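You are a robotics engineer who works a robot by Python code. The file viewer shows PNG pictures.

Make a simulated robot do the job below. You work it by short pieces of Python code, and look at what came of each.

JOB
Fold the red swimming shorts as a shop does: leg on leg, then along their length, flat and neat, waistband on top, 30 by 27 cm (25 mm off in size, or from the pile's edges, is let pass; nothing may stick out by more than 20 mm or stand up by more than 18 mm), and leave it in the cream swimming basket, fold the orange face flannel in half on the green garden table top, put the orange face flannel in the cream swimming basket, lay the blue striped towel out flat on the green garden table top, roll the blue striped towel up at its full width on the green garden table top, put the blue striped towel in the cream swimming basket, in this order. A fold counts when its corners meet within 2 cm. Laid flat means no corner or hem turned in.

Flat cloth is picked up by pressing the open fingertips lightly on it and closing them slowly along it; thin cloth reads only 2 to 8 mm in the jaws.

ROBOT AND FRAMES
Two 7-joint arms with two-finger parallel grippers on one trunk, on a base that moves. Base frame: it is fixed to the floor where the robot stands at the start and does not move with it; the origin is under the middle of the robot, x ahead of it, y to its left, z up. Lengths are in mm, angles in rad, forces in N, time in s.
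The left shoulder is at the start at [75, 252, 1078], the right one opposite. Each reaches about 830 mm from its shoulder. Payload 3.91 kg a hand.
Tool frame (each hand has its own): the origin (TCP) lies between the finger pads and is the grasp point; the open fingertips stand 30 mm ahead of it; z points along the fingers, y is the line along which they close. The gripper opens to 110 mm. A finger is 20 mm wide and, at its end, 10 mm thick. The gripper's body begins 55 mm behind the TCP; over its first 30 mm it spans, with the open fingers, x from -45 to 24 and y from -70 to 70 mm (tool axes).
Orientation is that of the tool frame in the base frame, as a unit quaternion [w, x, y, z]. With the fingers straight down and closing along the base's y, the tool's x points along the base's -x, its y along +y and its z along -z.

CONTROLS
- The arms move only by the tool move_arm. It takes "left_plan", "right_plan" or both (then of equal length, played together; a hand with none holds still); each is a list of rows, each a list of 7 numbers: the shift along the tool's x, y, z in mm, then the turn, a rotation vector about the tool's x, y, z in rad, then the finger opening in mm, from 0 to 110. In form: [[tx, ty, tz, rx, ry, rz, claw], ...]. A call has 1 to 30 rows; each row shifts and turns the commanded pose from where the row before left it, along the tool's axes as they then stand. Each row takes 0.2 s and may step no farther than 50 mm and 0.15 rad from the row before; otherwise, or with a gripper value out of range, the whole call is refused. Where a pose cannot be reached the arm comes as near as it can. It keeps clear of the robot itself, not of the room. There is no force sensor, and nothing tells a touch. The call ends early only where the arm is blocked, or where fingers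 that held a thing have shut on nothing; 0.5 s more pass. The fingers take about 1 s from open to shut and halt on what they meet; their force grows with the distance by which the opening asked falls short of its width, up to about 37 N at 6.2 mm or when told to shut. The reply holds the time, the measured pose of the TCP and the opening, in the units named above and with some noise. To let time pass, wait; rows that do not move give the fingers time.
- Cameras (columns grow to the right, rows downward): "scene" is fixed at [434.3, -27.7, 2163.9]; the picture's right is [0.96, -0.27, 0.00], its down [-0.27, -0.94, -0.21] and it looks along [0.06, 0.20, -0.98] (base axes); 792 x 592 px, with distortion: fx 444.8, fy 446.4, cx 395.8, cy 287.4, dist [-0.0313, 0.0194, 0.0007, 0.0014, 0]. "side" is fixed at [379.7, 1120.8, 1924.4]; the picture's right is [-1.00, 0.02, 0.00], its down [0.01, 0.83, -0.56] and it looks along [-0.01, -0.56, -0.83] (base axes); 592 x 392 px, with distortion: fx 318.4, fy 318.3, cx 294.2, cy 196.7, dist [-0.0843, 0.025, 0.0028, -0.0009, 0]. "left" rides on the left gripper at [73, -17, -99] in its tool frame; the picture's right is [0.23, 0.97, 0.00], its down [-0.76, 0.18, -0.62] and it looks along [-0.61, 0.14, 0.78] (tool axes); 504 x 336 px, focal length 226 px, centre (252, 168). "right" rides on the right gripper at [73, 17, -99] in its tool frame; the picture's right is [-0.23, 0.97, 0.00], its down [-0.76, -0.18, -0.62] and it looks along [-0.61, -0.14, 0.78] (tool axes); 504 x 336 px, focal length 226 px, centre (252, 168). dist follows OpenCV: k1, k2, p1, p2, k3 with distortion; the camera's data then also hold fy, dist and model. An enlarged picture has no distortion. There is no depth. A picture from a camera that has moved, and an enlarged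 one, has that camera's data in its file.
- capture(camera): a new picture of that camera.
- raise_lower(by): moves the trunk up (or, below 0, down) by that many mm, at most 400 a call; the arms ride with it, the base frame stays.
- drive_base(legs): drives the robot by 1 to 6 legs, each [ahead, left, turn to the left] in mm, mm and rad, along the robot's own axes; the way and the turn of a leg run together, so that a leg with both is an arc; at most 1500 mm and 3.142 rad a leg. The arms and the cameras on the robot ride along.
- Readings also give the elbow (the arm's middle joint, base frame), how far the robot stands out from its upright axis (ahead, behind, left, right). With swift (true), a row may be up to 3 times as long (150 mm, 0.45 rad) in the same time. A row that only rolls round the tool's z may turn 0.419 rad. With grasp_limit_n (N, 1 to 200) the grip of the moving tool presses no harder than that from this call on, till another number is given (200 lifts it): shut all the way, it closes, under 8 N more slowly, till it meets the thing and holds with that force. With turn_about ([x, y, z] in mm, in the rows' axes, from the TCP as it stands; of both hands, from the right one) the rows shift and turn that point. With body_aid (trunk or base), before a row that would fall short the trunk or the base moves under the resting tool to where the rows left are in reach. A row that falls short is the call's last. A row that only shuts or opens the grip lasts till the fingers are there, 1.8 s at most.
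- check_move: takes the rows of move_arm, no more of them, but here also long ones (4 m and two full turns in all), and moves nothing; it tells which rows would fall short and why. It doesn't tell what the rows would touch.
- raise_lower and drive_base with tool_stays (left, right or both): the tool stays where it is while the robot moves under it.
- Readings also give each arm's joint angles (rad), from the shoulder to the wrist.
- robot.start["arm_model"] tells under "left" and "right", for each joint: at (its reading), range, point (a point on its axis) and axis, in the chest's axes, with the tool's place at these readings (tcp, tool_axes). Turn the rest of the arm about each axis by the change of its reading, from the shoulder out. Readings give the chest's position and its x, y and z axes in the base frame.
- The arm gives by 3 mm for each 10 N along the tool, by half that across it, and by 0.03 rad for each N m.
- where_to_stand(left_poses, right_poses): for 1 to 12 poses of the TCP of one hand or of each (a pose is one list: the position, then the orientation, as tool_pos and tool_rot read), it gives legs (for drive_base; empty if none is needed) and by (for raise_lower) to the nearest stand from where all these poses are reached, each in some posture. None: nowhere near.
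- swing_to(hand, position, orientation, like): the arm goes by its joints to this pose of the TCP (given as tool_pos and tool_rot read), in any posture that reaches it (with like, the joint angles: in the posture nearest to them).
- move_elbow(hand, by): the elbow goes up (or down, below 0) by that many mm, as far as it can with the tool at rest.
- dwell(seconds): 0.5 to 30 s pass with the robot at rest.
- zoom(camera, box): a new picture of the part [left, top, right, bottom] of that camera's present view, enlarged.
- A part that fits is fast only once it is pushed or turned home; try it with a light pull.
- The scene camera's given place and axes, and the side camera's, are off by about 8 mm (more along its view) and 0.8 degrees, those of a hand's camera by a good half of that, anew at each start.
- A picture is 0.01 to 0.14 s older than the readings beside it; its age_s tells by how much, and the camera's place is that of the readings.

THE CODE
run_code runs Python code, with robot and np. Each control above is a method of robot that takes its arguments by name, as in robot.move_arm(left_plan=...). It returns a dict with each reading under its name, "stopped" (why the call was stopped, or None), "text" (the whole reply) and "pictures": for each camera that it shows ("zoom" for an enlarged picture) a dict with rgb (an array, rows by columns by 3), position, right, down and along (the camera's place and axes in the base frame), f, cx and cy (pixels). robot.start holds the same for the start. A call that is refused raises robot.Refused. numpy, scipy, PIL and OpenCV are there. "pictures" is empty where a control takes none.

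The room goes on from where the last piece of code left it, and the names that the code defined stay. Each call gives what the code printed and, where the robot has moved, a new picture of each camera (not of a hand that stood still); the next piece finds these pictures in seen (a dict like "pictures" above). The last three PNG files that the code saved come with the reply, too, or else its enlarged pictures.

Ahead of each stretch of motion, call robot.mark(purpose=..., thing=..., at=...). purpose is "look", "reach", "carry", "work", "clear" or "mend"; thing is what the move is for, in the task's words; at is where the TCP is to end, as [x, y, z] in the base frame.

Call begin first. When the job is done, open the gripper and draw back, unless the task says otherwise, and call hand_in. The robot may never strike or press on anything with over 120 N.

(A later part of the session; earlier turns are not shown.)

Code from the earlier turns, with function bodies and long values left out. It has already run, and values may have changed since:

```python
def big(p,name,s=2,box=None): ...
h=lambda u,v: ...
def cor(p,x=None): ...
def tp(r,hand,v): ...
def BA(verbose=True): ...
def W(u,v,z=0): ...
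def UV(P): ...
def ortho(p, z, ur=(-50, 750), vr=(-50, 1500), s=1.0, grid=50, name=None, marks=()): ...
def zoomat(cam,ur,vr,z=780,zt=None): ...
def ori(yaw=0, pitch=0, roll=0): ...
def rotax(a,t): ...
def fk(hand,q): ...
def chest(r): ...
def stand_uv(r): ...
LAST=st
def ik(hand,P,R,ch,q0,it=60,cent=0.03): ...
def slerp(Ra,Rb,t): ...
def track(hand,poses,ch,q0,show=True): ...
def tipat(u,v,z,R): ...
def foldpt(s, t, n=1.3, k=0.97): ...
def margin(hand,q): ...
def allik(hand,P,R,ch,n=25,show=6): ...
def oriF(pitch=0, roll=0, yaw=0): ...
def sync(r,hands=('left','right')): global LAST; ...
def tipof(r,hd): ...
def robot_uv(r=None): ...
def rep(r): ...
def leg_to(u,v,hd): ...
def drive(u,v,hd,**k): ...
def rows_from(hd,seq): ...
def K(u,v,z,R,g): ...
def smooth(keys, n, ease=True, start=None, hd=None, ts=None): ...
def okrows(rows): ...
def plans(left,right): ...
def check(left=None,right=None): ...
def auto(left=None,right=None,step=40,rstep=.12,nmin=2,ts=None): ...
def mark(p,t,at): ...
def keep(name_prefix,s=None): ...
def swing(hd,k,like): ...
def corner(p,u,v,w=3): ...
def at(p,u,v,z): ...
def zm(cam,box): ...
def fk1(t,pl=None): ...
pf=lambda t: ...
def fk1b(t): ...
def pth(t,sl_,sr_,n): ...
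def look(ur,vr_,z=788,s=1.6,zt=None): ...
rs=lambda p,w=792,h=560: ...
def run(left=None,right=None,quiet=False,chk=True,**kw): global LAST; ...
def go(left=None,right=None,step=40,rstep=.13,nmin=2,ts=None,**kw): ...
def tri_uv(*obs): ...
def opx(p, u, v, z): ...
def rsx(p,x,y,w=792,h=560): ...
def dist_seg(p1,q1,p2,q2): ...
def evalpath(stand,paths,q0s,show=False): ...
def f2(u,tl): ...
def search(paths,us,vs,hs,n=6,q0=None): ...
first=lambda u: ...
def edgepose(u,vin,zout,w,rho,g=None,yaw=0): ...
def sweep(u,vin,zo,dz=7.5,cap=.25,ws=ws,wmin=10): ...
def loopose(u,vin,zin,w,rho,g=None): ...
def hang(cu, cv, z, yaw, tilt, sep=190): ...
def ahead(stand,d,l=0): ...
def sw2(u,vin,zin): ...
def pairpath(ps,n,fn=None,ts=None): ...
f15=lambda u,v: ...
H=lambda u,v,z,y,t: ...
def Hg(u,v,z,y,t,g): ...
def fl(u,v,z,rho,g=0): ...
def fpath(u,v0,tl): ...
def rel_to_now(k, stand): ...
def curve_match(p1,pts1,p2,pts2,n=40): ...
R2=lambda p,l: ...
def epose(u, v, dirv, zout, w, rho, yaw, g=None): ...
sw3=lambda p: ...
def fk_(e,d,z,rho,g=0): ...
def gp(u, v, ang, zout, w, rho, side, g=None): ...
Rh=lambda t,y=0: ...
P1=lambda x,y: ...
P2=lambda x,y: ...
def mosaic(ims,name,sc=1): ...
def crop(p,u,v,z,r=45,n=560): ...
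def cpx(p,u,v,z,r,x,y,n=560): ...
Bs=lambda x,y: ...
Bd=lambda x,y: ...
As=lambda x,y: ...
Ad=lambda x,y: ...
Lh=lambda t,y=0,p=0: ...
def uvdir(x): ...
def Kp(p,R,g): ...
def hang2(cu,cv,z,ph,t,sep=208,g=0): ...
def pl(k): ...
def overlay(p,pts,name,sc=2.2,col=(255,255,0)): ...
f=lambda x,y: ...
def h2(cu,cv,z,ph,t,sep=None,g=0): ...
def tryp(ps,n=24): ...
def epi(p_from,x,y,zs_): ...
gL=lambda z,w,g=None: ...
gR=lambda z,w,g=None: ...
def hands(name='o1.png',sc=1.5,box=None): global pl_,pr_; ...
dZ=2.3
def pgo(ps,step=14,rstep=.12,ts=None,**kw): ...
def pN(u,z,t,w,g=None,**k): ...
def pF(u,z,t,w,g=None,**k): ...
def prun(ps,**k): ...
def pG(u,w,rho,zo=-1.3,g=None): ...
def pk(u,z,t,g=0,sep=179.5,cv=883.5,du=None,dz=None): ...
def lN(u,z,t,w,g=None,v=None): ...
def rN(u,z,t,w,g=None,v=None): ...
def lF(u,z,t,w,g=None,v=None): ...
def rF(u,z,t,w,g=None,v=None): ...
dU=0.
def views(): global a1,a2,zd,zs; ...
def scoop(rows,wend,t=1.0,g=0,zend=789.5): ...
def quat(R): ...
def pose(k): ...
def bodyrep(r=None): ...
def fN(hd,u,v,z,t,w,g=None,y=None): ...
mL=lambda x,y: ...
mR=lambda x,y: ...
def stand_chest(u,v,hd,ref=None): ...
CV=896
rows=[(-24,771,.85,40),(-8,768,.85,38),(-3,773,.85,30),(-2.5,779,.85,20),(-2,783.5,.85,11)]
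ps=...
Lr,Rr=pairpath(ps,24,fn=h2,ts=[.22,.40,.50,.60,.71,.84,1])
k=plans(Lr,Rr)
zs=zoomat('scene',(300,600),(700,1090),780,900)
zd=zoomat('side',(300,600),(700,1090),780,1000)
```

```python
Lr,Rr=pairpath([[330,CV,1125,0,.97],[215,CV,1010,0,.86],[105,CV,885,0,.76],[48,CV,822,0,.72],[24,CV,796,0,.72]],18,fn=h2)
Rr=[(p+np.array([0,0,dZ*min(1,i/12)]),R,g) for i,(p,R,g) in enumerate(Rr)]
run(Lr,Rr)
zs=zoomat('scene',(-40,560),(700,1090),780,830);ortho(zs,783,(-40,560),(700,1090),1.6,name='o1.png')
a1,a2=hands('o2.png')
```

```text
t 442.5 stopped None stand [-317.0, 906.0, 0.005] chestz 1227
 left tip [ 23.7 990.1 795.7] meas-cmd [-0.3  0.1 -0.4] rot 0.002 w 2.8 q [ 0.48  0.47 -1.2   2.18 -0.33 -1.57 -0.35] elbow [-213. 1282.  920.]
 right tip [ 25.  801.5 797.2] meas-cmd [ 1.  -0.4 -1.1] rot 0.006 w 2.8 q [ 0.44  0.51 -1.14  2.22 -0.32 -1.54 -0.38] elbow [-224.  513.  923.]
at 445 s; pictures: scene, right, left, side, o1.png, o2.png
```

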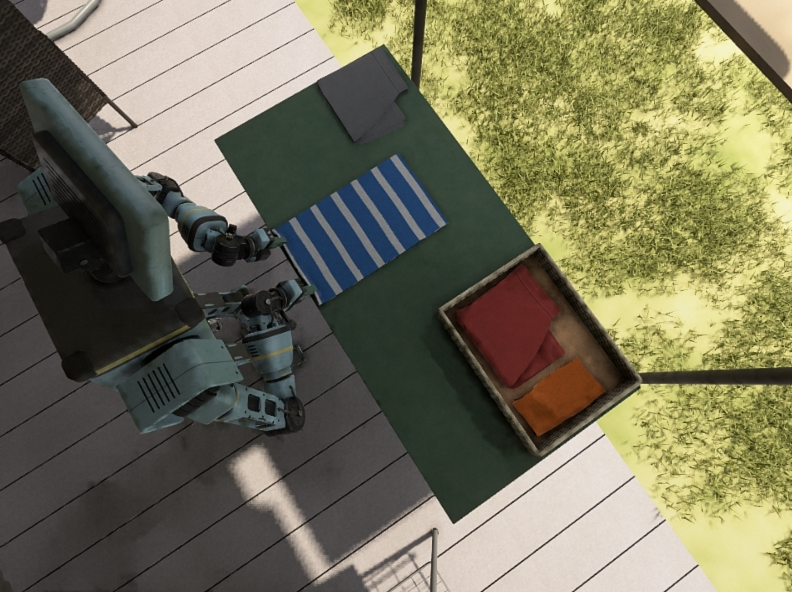

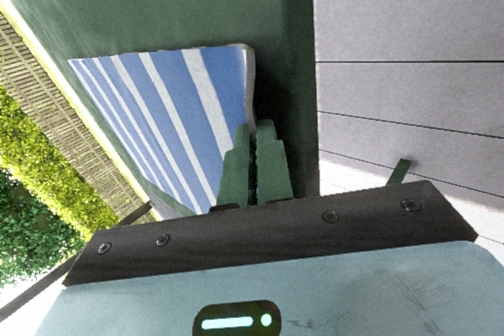

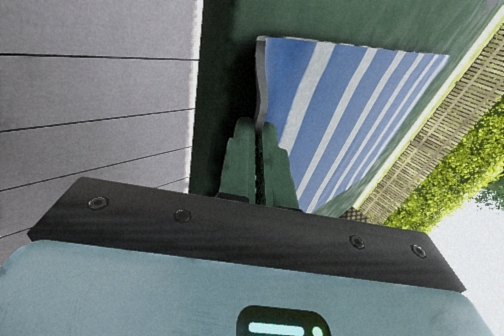

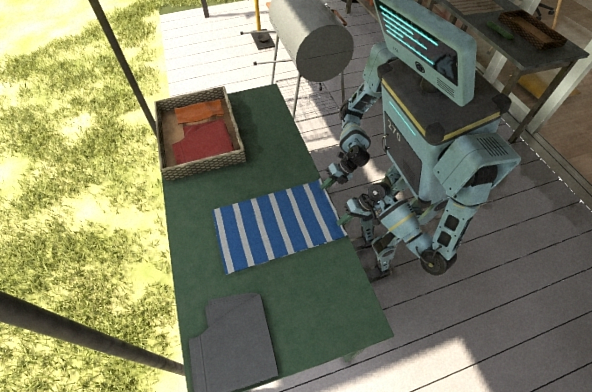

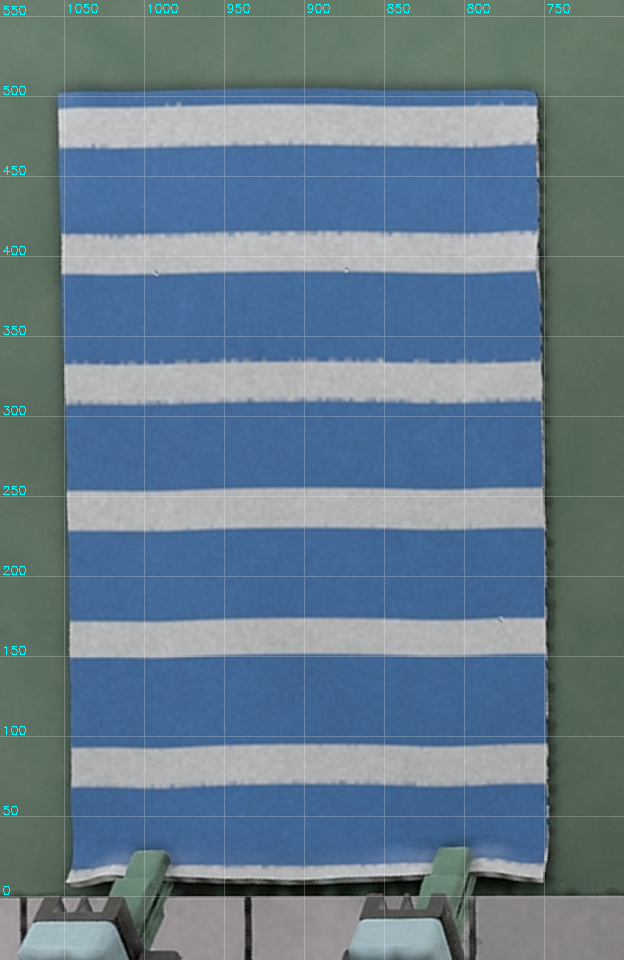

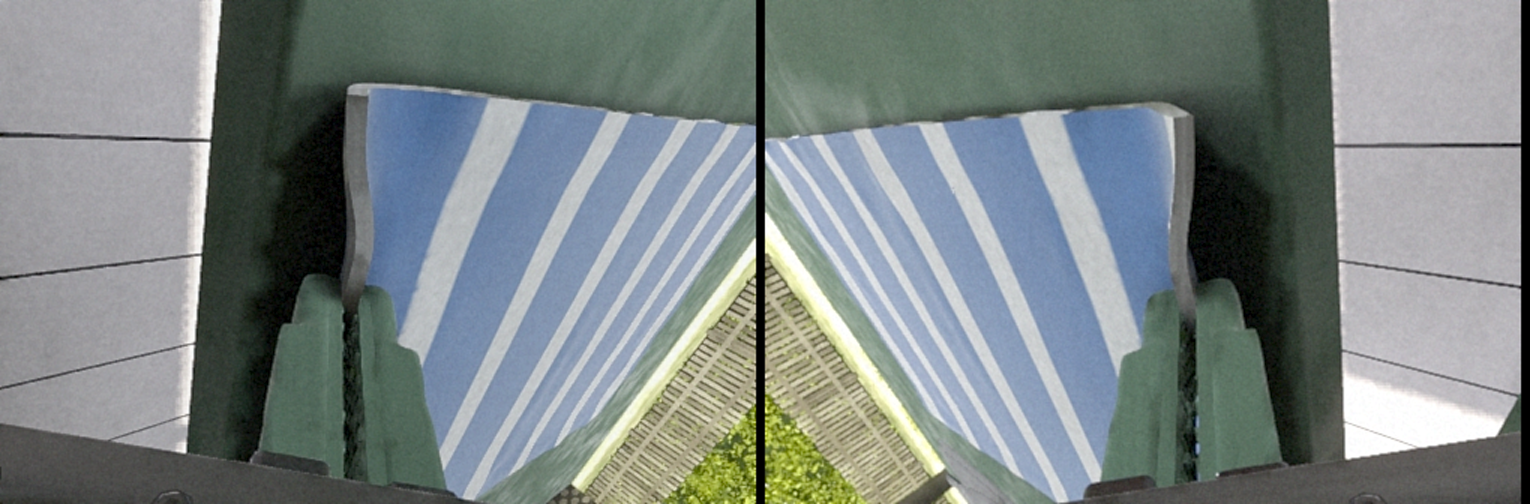

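```python
mark('clear','blue striped towel',W(-25,896,803))
run([lN(23,795,.72,w_) for w_ in(12,22,28)],[rN(23,795+dZ,.72,w_) for w_ in(12,22,28)],quiet=True)
r=robot.drive_base(legs=[[-55.,0.,0.]]);sync(r);rep(r)
r=robot.dwell(seconds=2.0)
zs=zoomat('scene',(-40,560),(700,1090),780,830);ortho(zs,783,(-40,560),(700,1090),1.6,name='o3.png')
big(zoomat('side',(-40,560),(700,1090),780,830),'o2.png',2)
a1,a2=hands('o1.png')
```

```text
t 447.9 stopped None stand [-370.0, 904.0, -0.002] chestz 1227
 left tip [-21.2 989.3 804.1] meas-cmd [0. 0. 0.] rot 0.000 w 27.6 q [ 0.5   0.46 -1.18  2.19 -0.3  -1.58 -0.37] elbow [-261. 1279.  921.]
 right tip [-20.6 801.5 806. ] meas-cmd [0. 0. 0.] rot 0.000 w 28.3 q [ 0.46  0.5  -1.12  2.22 -0.29 -1.55 -0.4 ] elbow [-271.  516.  923.]
at 450 s; pictures: scene, right, left, side, o3.png, o2.png, o1.png
```

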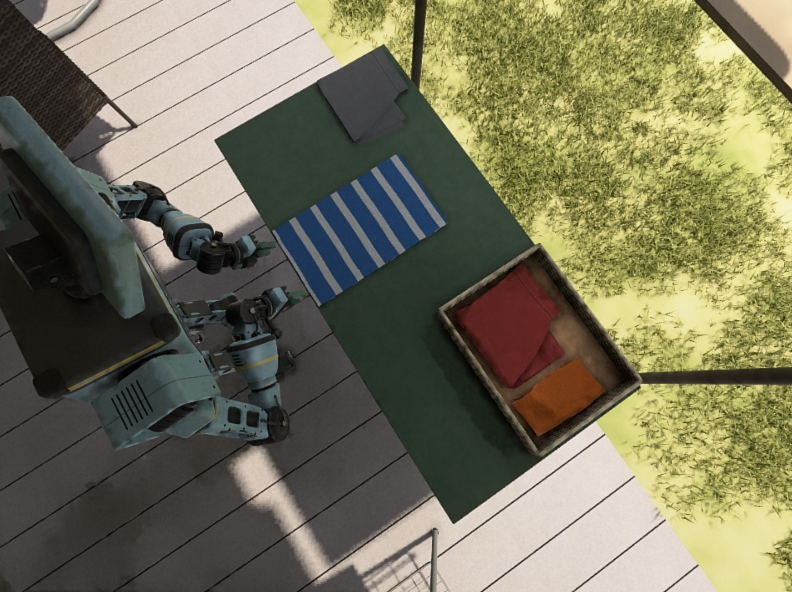

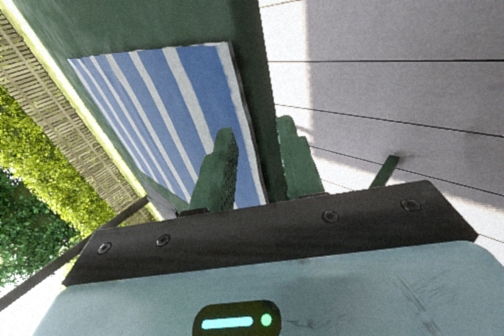

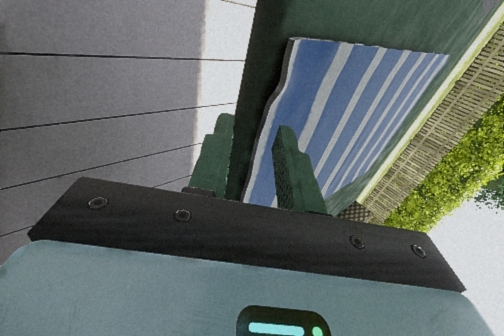

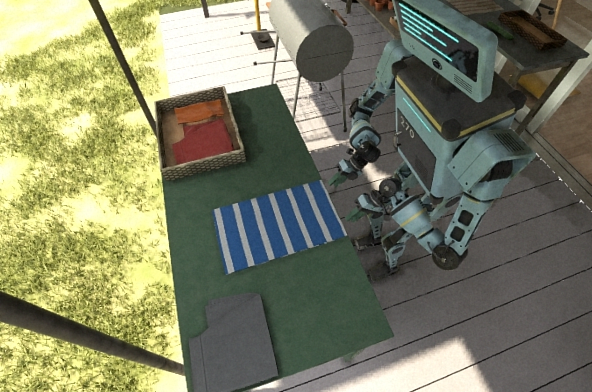

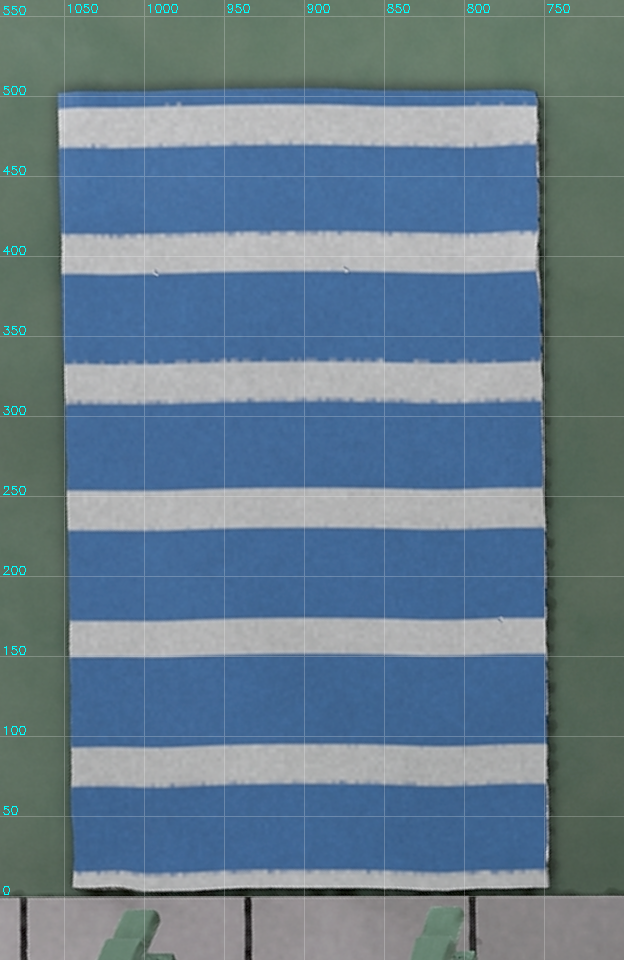

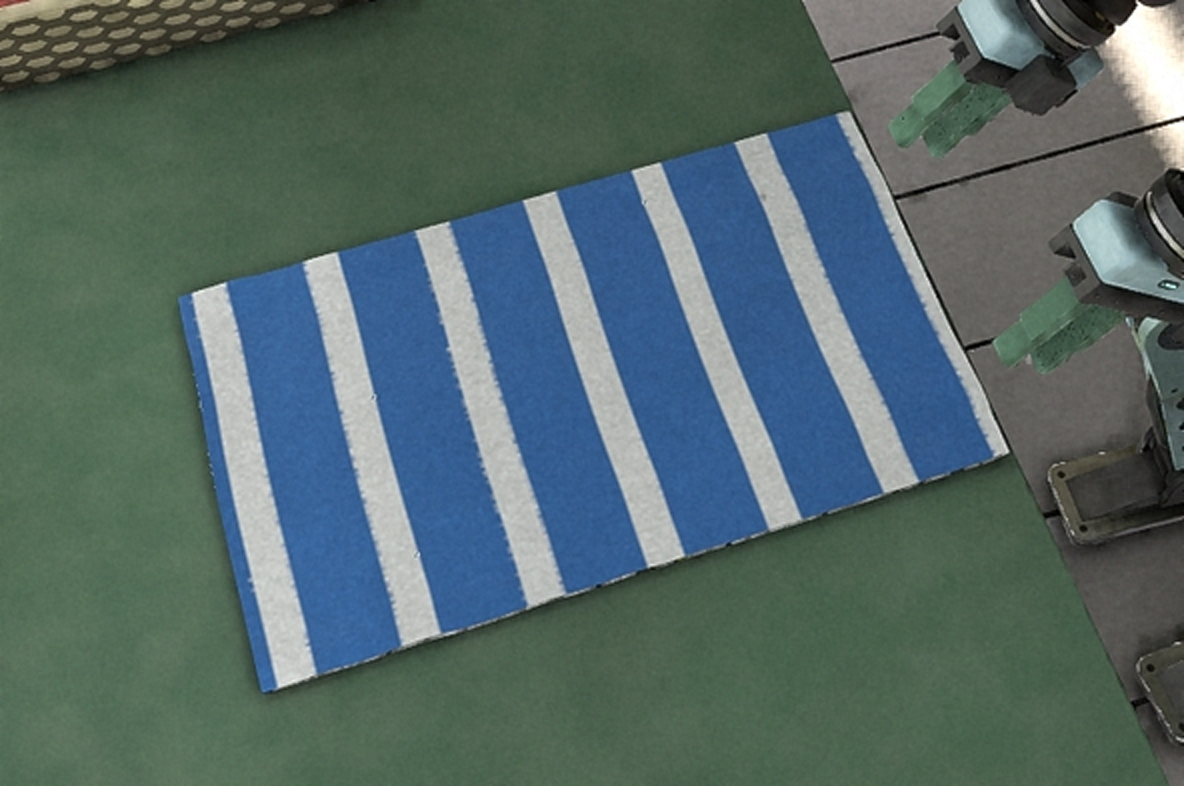

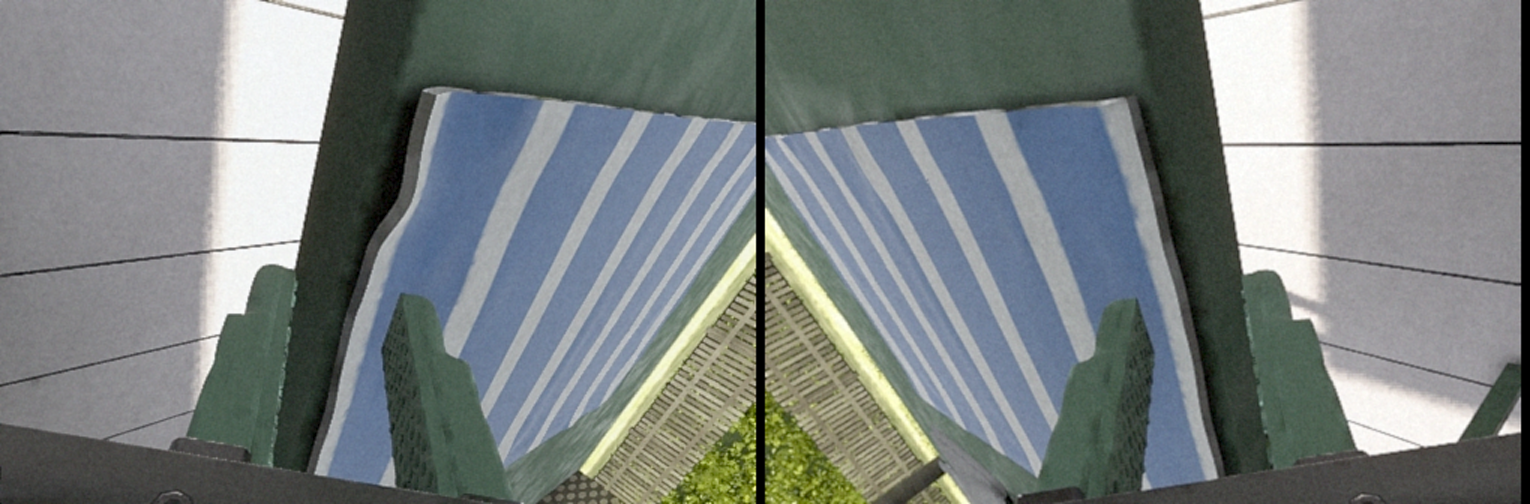

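```python
vL,vR=983,811;CV=897;SEP=172
def pk(u,z,t,g=0,sep=None,cv=None,du=None,dz=None):
    du=dU if du is None else du;sep=sep or SEP;cv=cv or CV
    return K(u,cv+sep/2,z,Lh(t),g),K(u+du,cv-sep/2,z+(dZ if dz is None else dz),Rh(t),g)
dU=0.
mark('work','blue striped towel',W(0,897,787))
prun([pF(-3,805,.79,36,sep=182),pF(7,799,.85,40,sep=176),pF(17,793,.85,40),pF(21,788,.85,40),pF(21,785.3,.85,40),pF(21,785.3,.85,40)])
prun([pF(17,785.3,.85,38),pF(11,785.3,.85,34),pF(6,785.3,.85,29),pF(3.5,785.3,.85,24)])
views()
```

```text
t 451.4 stopped None stand [-370.0, 904.0, -0.002] chestz 1227
 left tip [  8.5 982.7 770.4] meas-cmd [ 0.7 -0.4  0.1] rot 0.006 w 39.9 q [ 0.5   0.44 -1.22  2.   -0.46 -1.4  -0.27] elbow [-262. 1272.  918.]
 right tip [  8.3 810.9 772.1] meas-cmd [ 0.5 -0.1 -0.5] rot 0.002 w 40.6 q [ 0.45  0.47 -1.16  2.04 -0.46 -1.37 -0.3 ] elbow [-273.  525.  919.]
t 452.4 stopped None stand [-370.0, 904.0, -0.002] chestz 1227
 left tip [ -3.4 983.5 776. ] meas-cmd [ 0.9  0.2 -0.4] rot 0.010 w 24.1 q [ 0.48  0.45 -1.23  2.04 -0.48 -1.43 -0.27] elbow [-269. 1274.  917.]
 right tip [ -3.8 810.8 777.9] meas-cmd [ 0.5 -0.2 -0.8] rot 0.007 w 24.1 q [ 0.43  0.48 -1.17  2.08 -0.49 -1.39 -0.3 ] elbow [-280.  522.  918.]
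at 452 s; pictures: scene, right, left, side, o1.png, o3.png, o2.png
```

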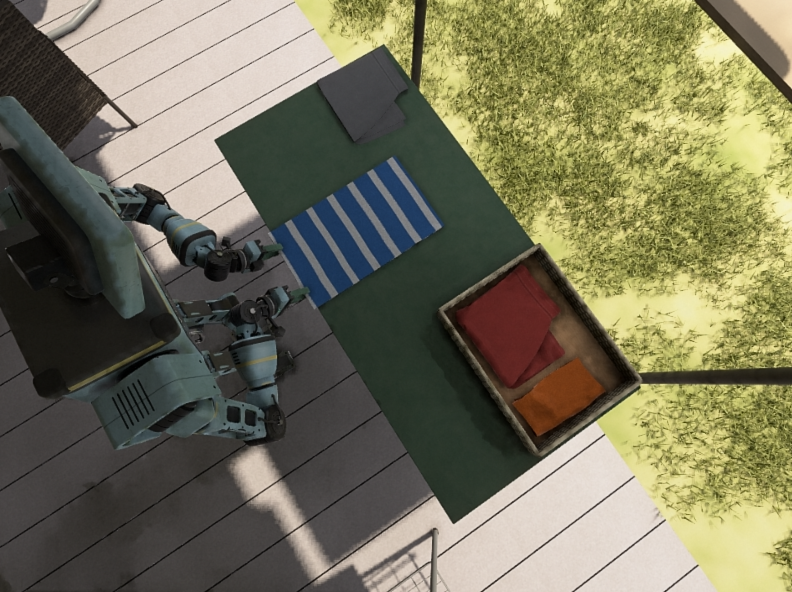

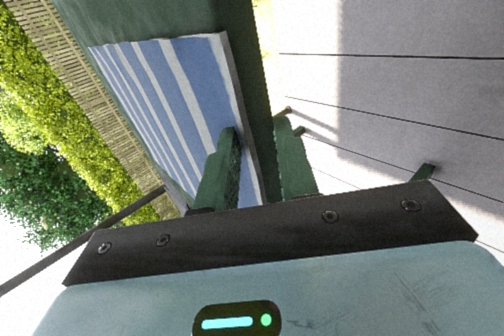

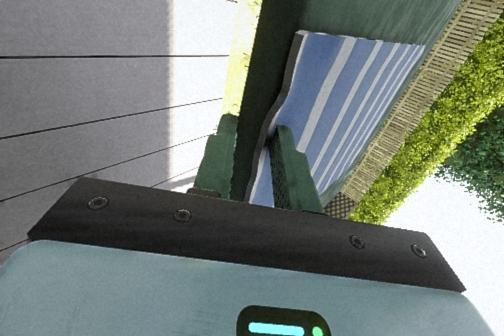

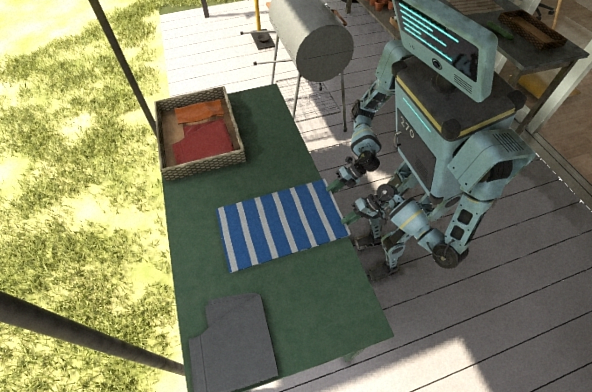

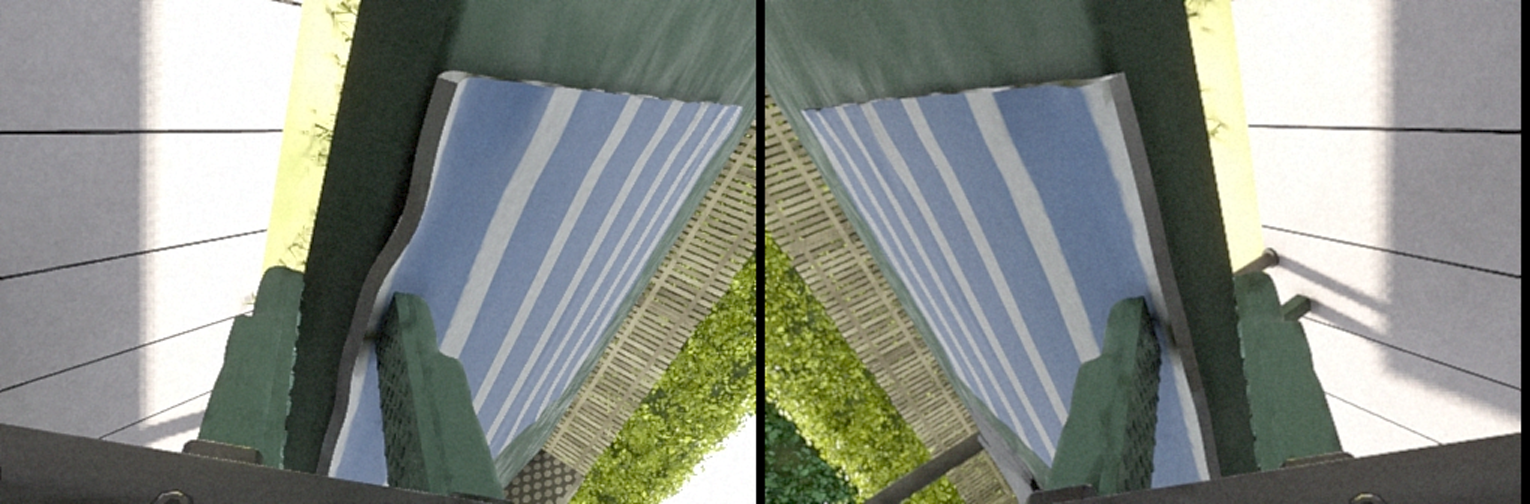

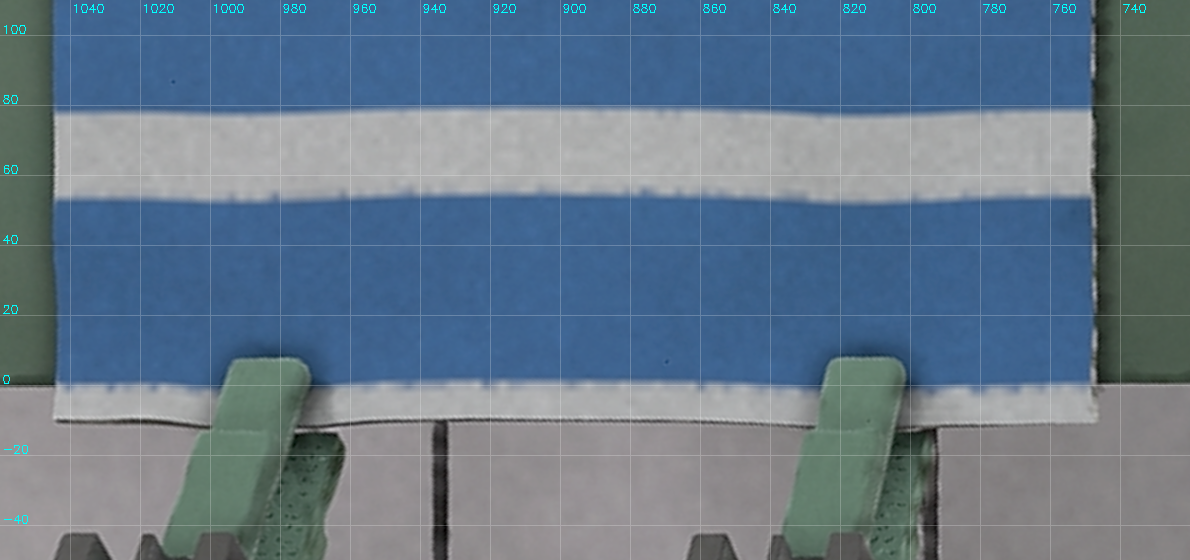

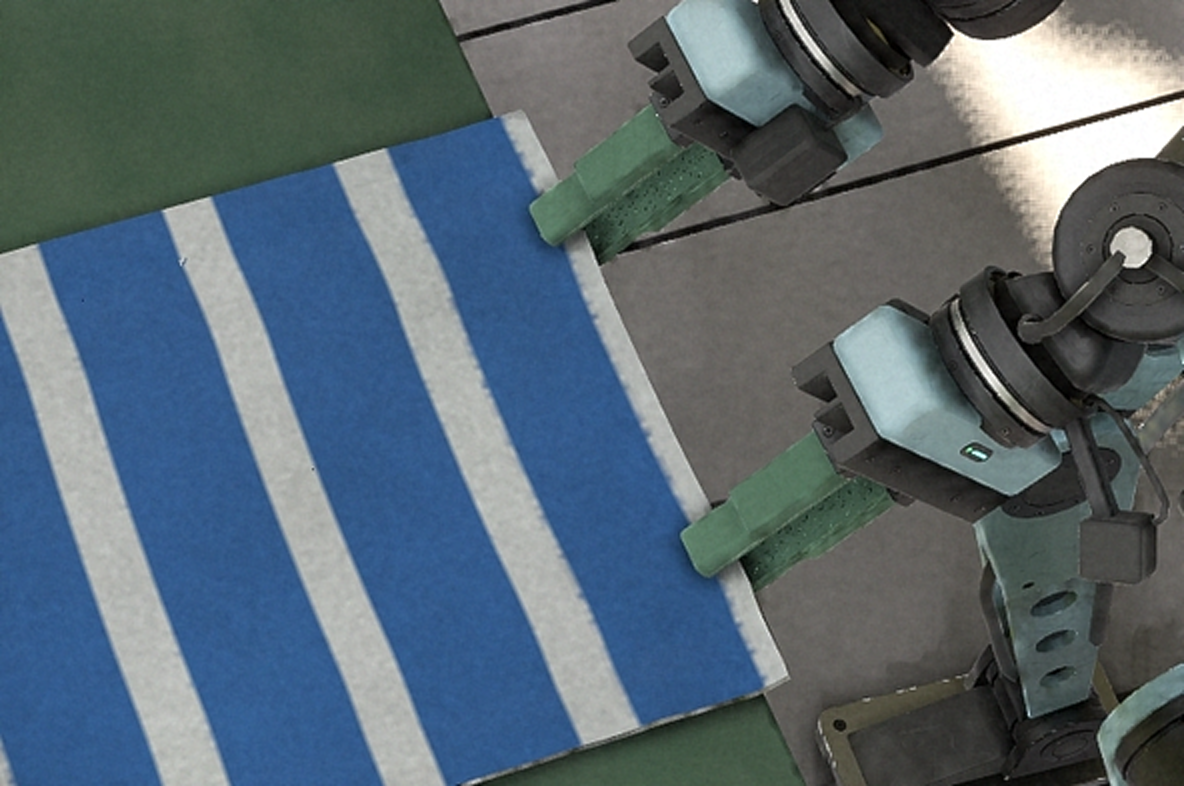

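```python
prun([pF(2.5,786,.85,16),pF(1.5,786.8,.85,9),pF(1,787.8,.85,3,0),pF(1,787.8,.85,3,0)])
assert min(LAST['left_gripper_width'],LAST['right_gripper_width'])>1.5
mark('work','blue striped towel',W(19,897,793))
pgo([pk(-35,792,.7),pk(-28,806,.4),pk(-12,814,.08),pk(5,811,-.22),pk(16,802,-.45),pk(19,794,-.55)],step=16,rstep=.135,ts=[.2,.38,.56,.74,.88,1])
def views():
    global a1,a2,zs,zd
    a1,a2=hands()
    zs=zoomat('scene',(-70,150),(710,1080),780,830);ortho(zs,785,(-50,130),(730,1070),3.5,name='o3.png',grid=20)
    zd=zoomat('side',(-40,100),(730,1060),770,810);big(zd,'o2.png',2)
views()
```

```text
t 453.7 stopped None stand [-370.0, 904.0, -0.002] chestz 1227
 left tip [3.000e-01 9.828e+02 7.862e+02] meas-cmd [ 0.4 -0.2 -0.4] rot 0.006 w 2.8 q [ 0.49  0.45 -1.22  2.07 -0.45 -1.44 -0.3 ] elbow [-263. 1275.  919.]
 right tip [  1.  810.7 788.6] meas-cmd [ 1.1 -0.3 -0.3] rot 0.007 w 2.8 q [ 0.44  0.48 -1.16  2.1  -0.45 -1.42 -0.33] elbow [-275.  523.  919.]
t 457.8 stopped None stand [-370.0, 904.0, -0.002] chestz 1227
 left tip [ 19.3 982.9 794. ] meas-cmd [ 0.4 -0.1 -0.1] rot 0.002 w 2.4 q [ 1.11  0.2  -1.08  1.23  1.22 -1.92 -0.66] elbow [ -86. 1197. 1007.]
 right tip [ 20.1 811.2 795.9] meas-cmd [ 1.1  0.2 -0.4] rot 0.002 w 2.4 q [ 1.07  0.22 -1.02  1.26  1.18 -1.96 -0.68] elbow [-92. 603. 999.]
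at 458 s; pictures: scene, right, left, side, o1.png, o3.png, o2.png
```

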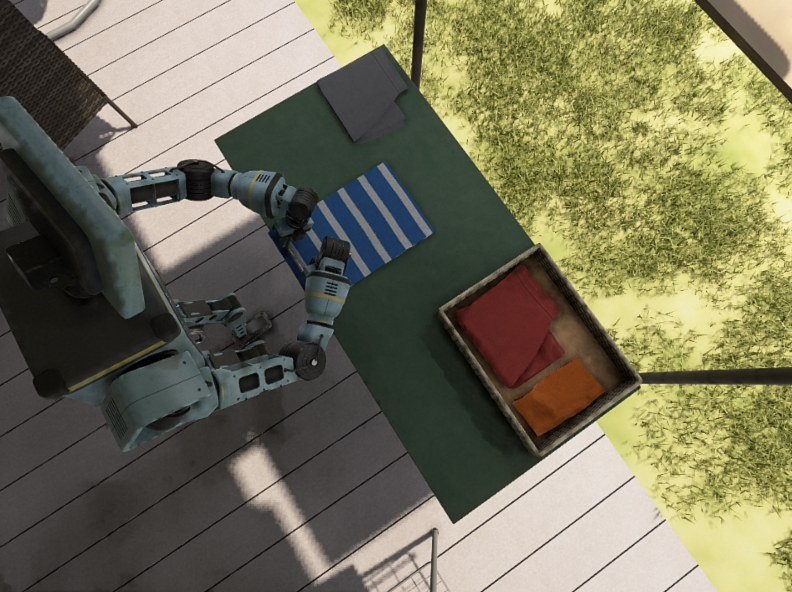

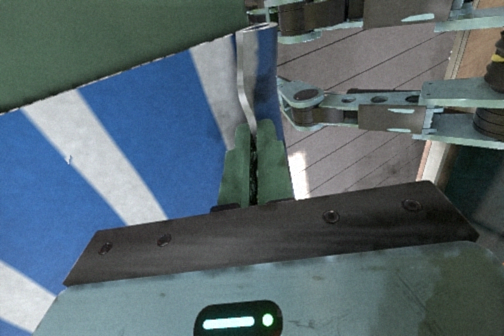

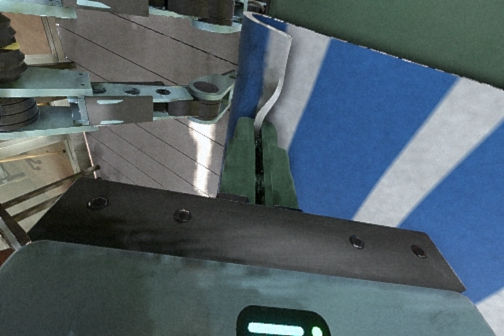

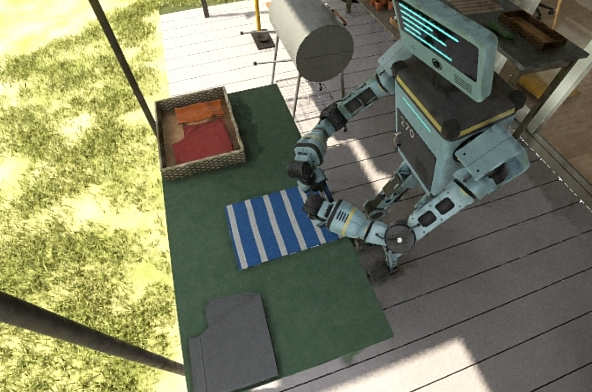

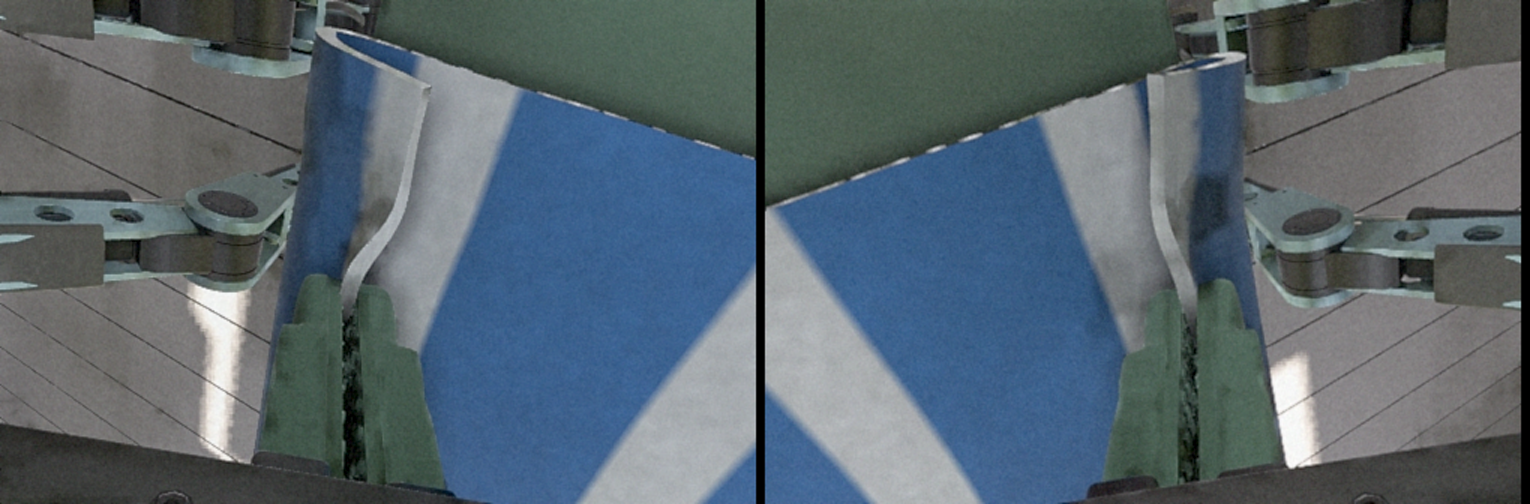

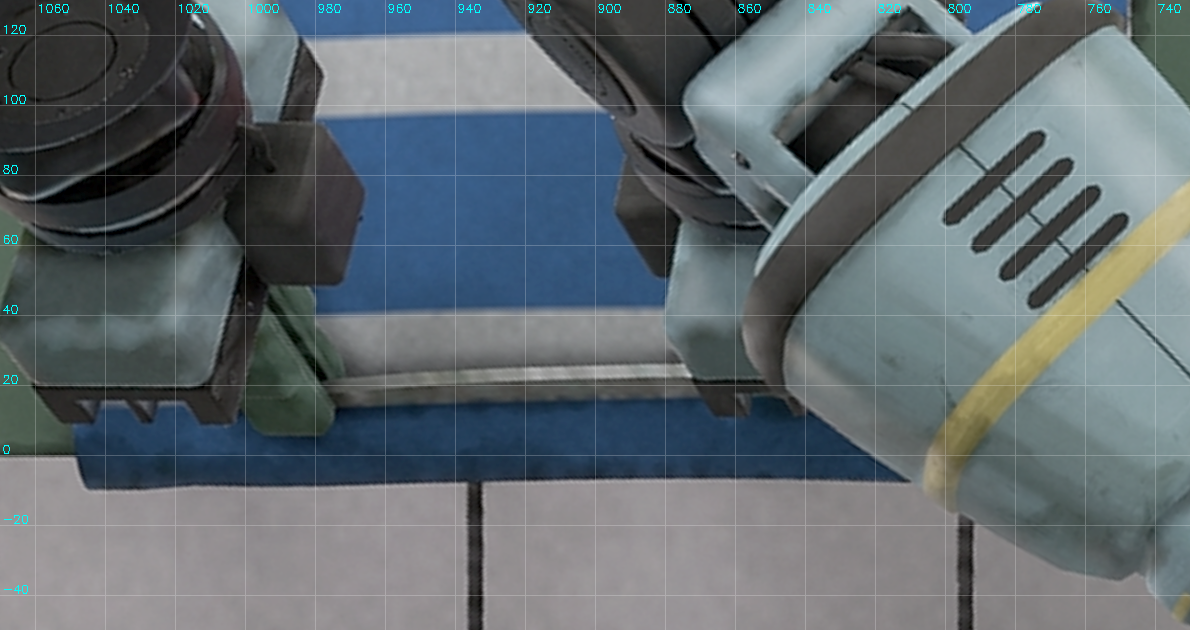

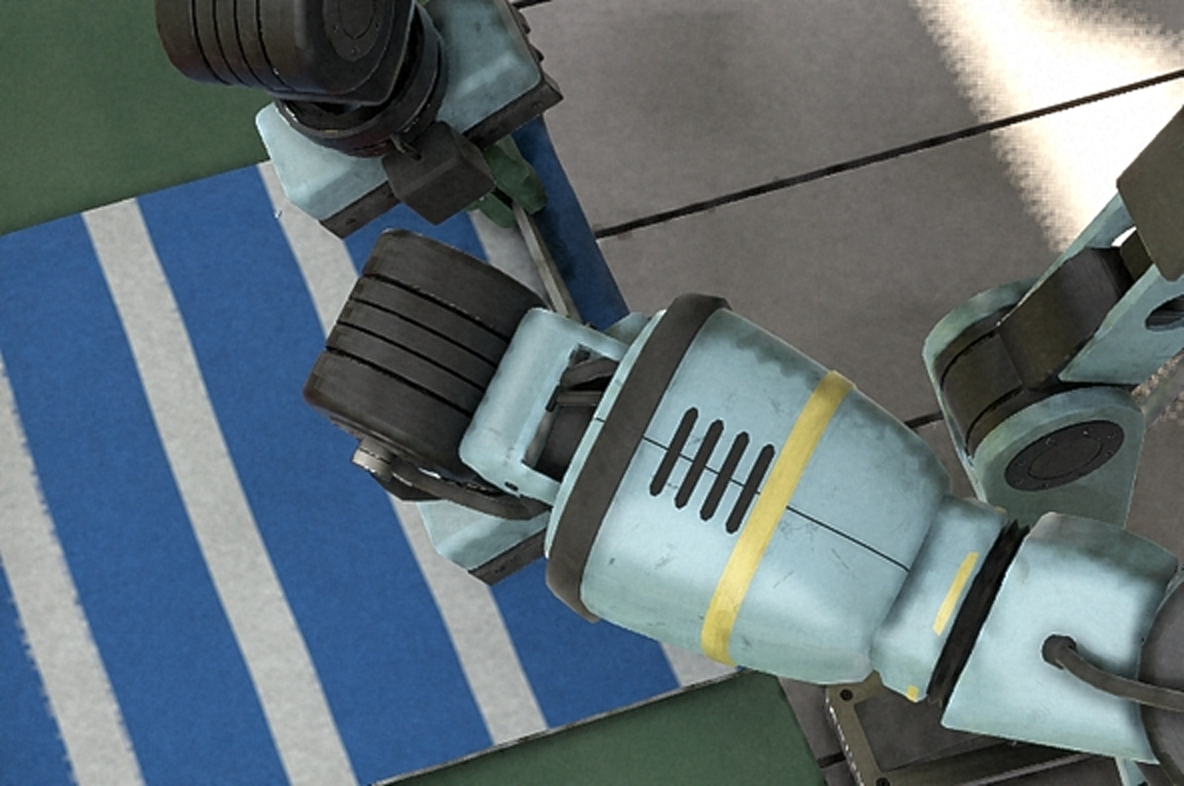

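```python
mark('reach','blue striped towel',W(-20,897,790))
ps=[pN(17.5,797,-.44,10),pN(17,797,-.32,19),pN(16.5,796,-.2,27),pN(16.5,793.5,-.08,32),pN(16.5,790.3,.03,34),pN(15.5,789.6,.06,34),pN(13,789.6,.08,34),pN(11.5,797,.17,34)]
ps+=[pN(3,806,.29,35),pN(-10,811,.41,36),pN(-24,810,.53,36),pN(-36,803,.64,37),pN(-41,792,.75,38),pN(-37,781,.85,39)]
prun(ps)
views()
```

```text
t 460.9 stopped None stand [-370.0, 904.0, -0.002] chestz 1227
 left tip [-24.  983.3 795.7] meas-cmd [0.1 0.2 0.1] rot 0.003 w 38.8 q [ 0.88  0.5  -1.68  2.14 -0.3  -1.66  0.08] elbow [-170. 1291.  966.]
 right tip [-24.  811.3 797.9] meas-cmd [ 0.1  0.2 -0. ] rot 0.004 w 38.5 q [ 0.85  0.55 -1.65  2.17 -0.33 -1.63  0.05] elbow [-179.  503.  967.]
at 461 s; pictures: scene, right, left, side, o1.png, o3.png, o2.png
```

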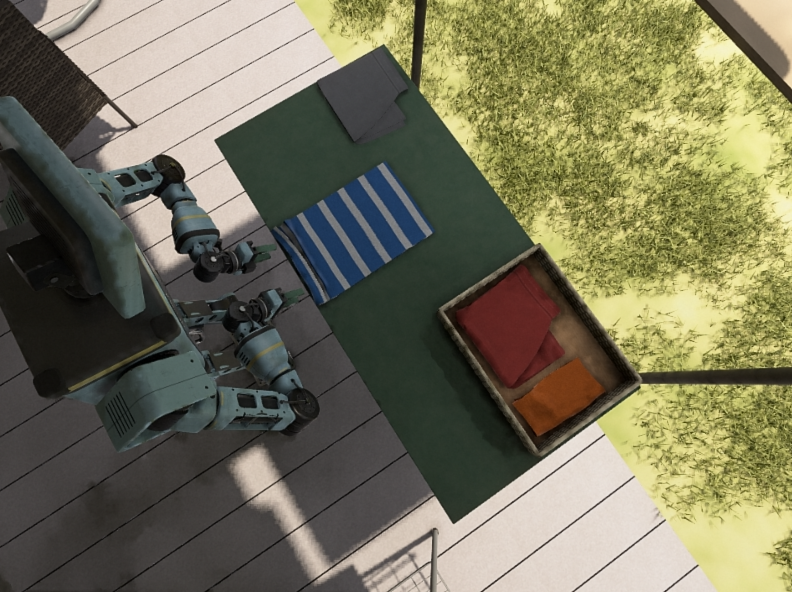

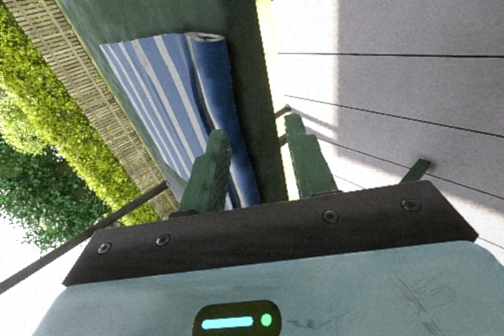

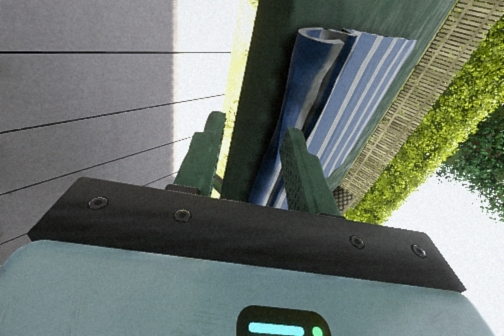

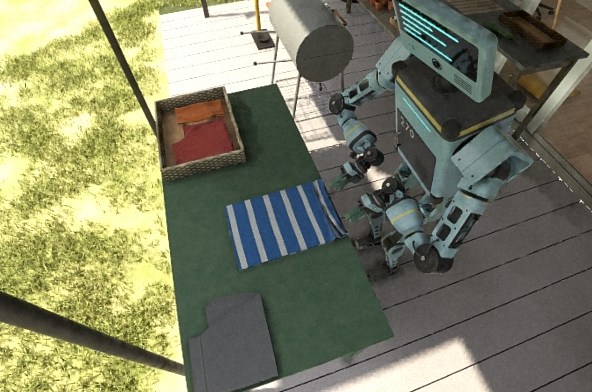

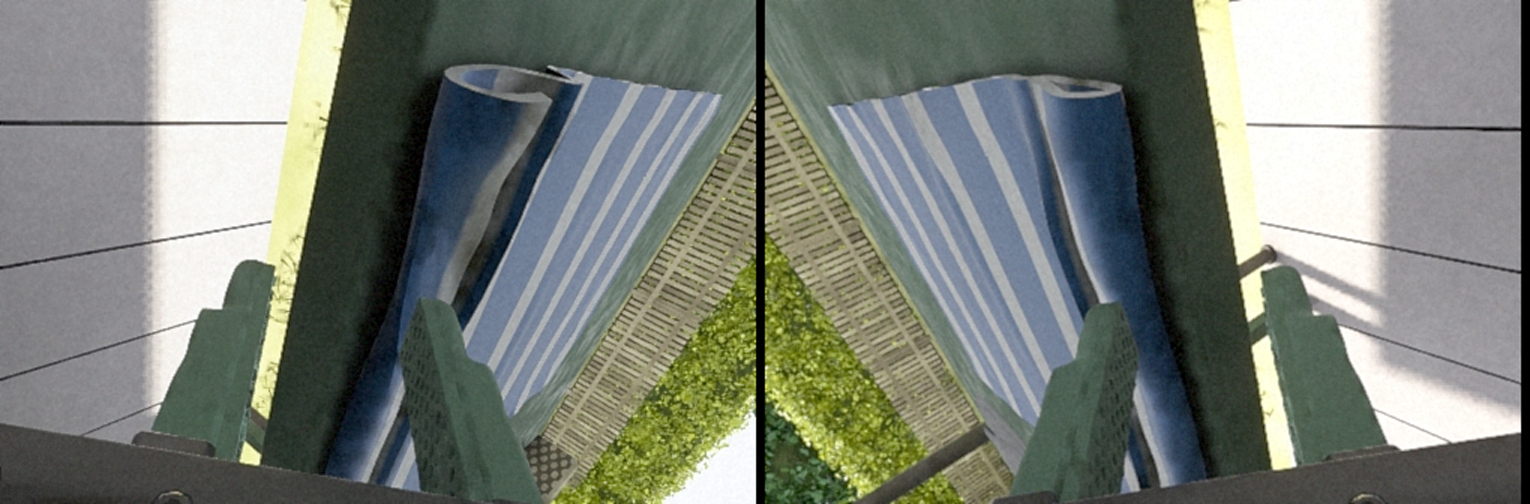

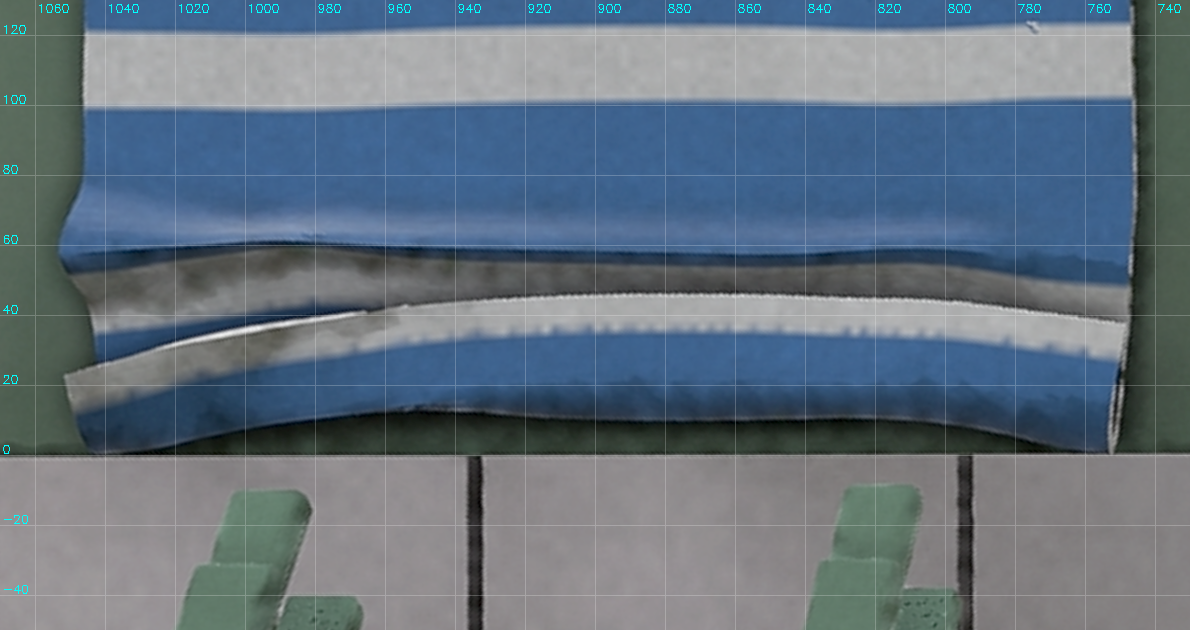

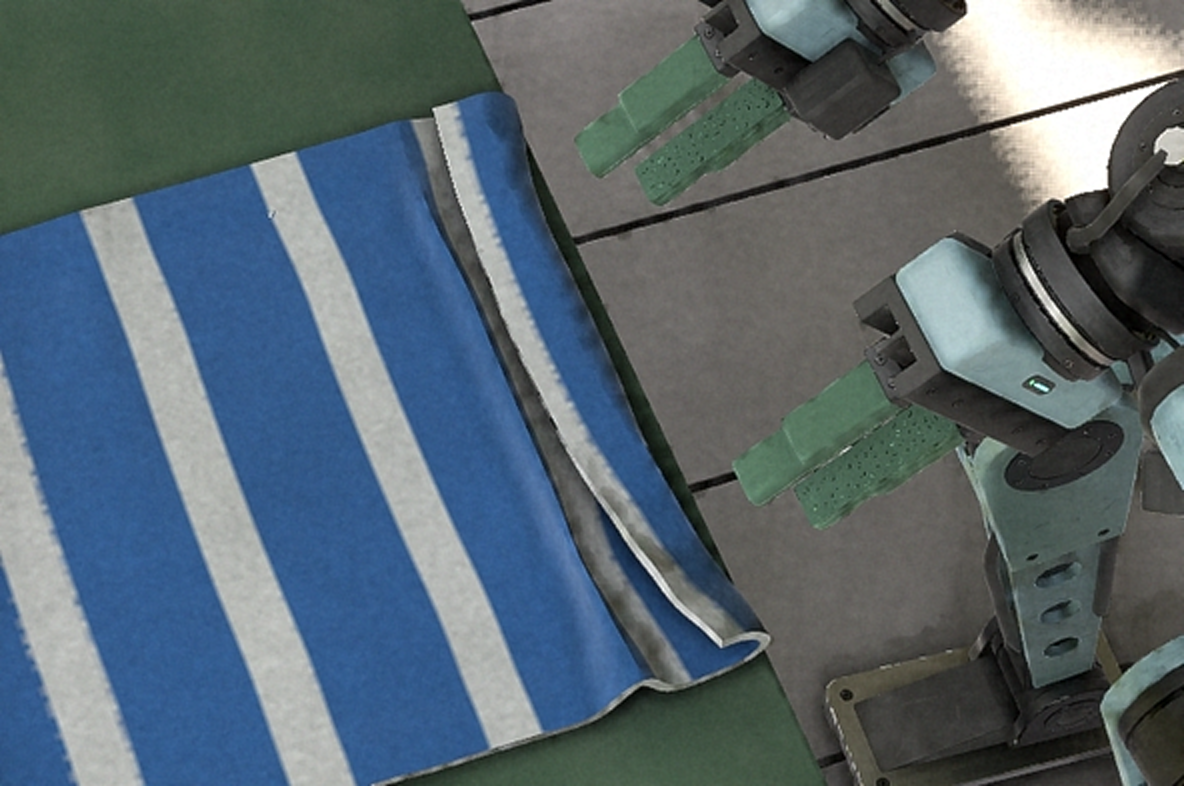

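```python
mark('work','blue striped towel',W(-5,897,778))
prun([pF(3,809,.8,41,du=1),pF(16,803,.75,43,du=2),pF(25,796,.7,45,du=2),pF(27,791,.7,45,du=2),pF(27,789,.7,45,du=2),pF(27,789,.7,45,du=2),
      pF(22,789,.73,43,du=2),pF(15,789,.78,41,du=2),pF(8,789,.83,38,du=2),pF(3,789,.85,35,du=2)])
views()
```

```text
t 463.4 stopped None stand [-370.0, 904.0, -0.002] chestz 1227
 left tip [ -7.9 983.  774.9] meas-cmd [ 0.6  0.1 -1. ] rot 0.003 w 35.3 q [ 0.88  0.5  -1.68  2.05 -0.3  -1.58  0.09] elbow [-170. 1288.  966.]
 right tip [ -5.7 811.6 778. ] meas-cmd [ 0.8  0.6 -0.3] rot 0.006 w 35.0 q [ 0.85  0.54 -1.64  2.08 -0.32 -1.56  0.08] elbow [-176.  505.  967.]
at 463 s; pictures: scene, right, left, side, o1.png, o3.png, o2.png
```

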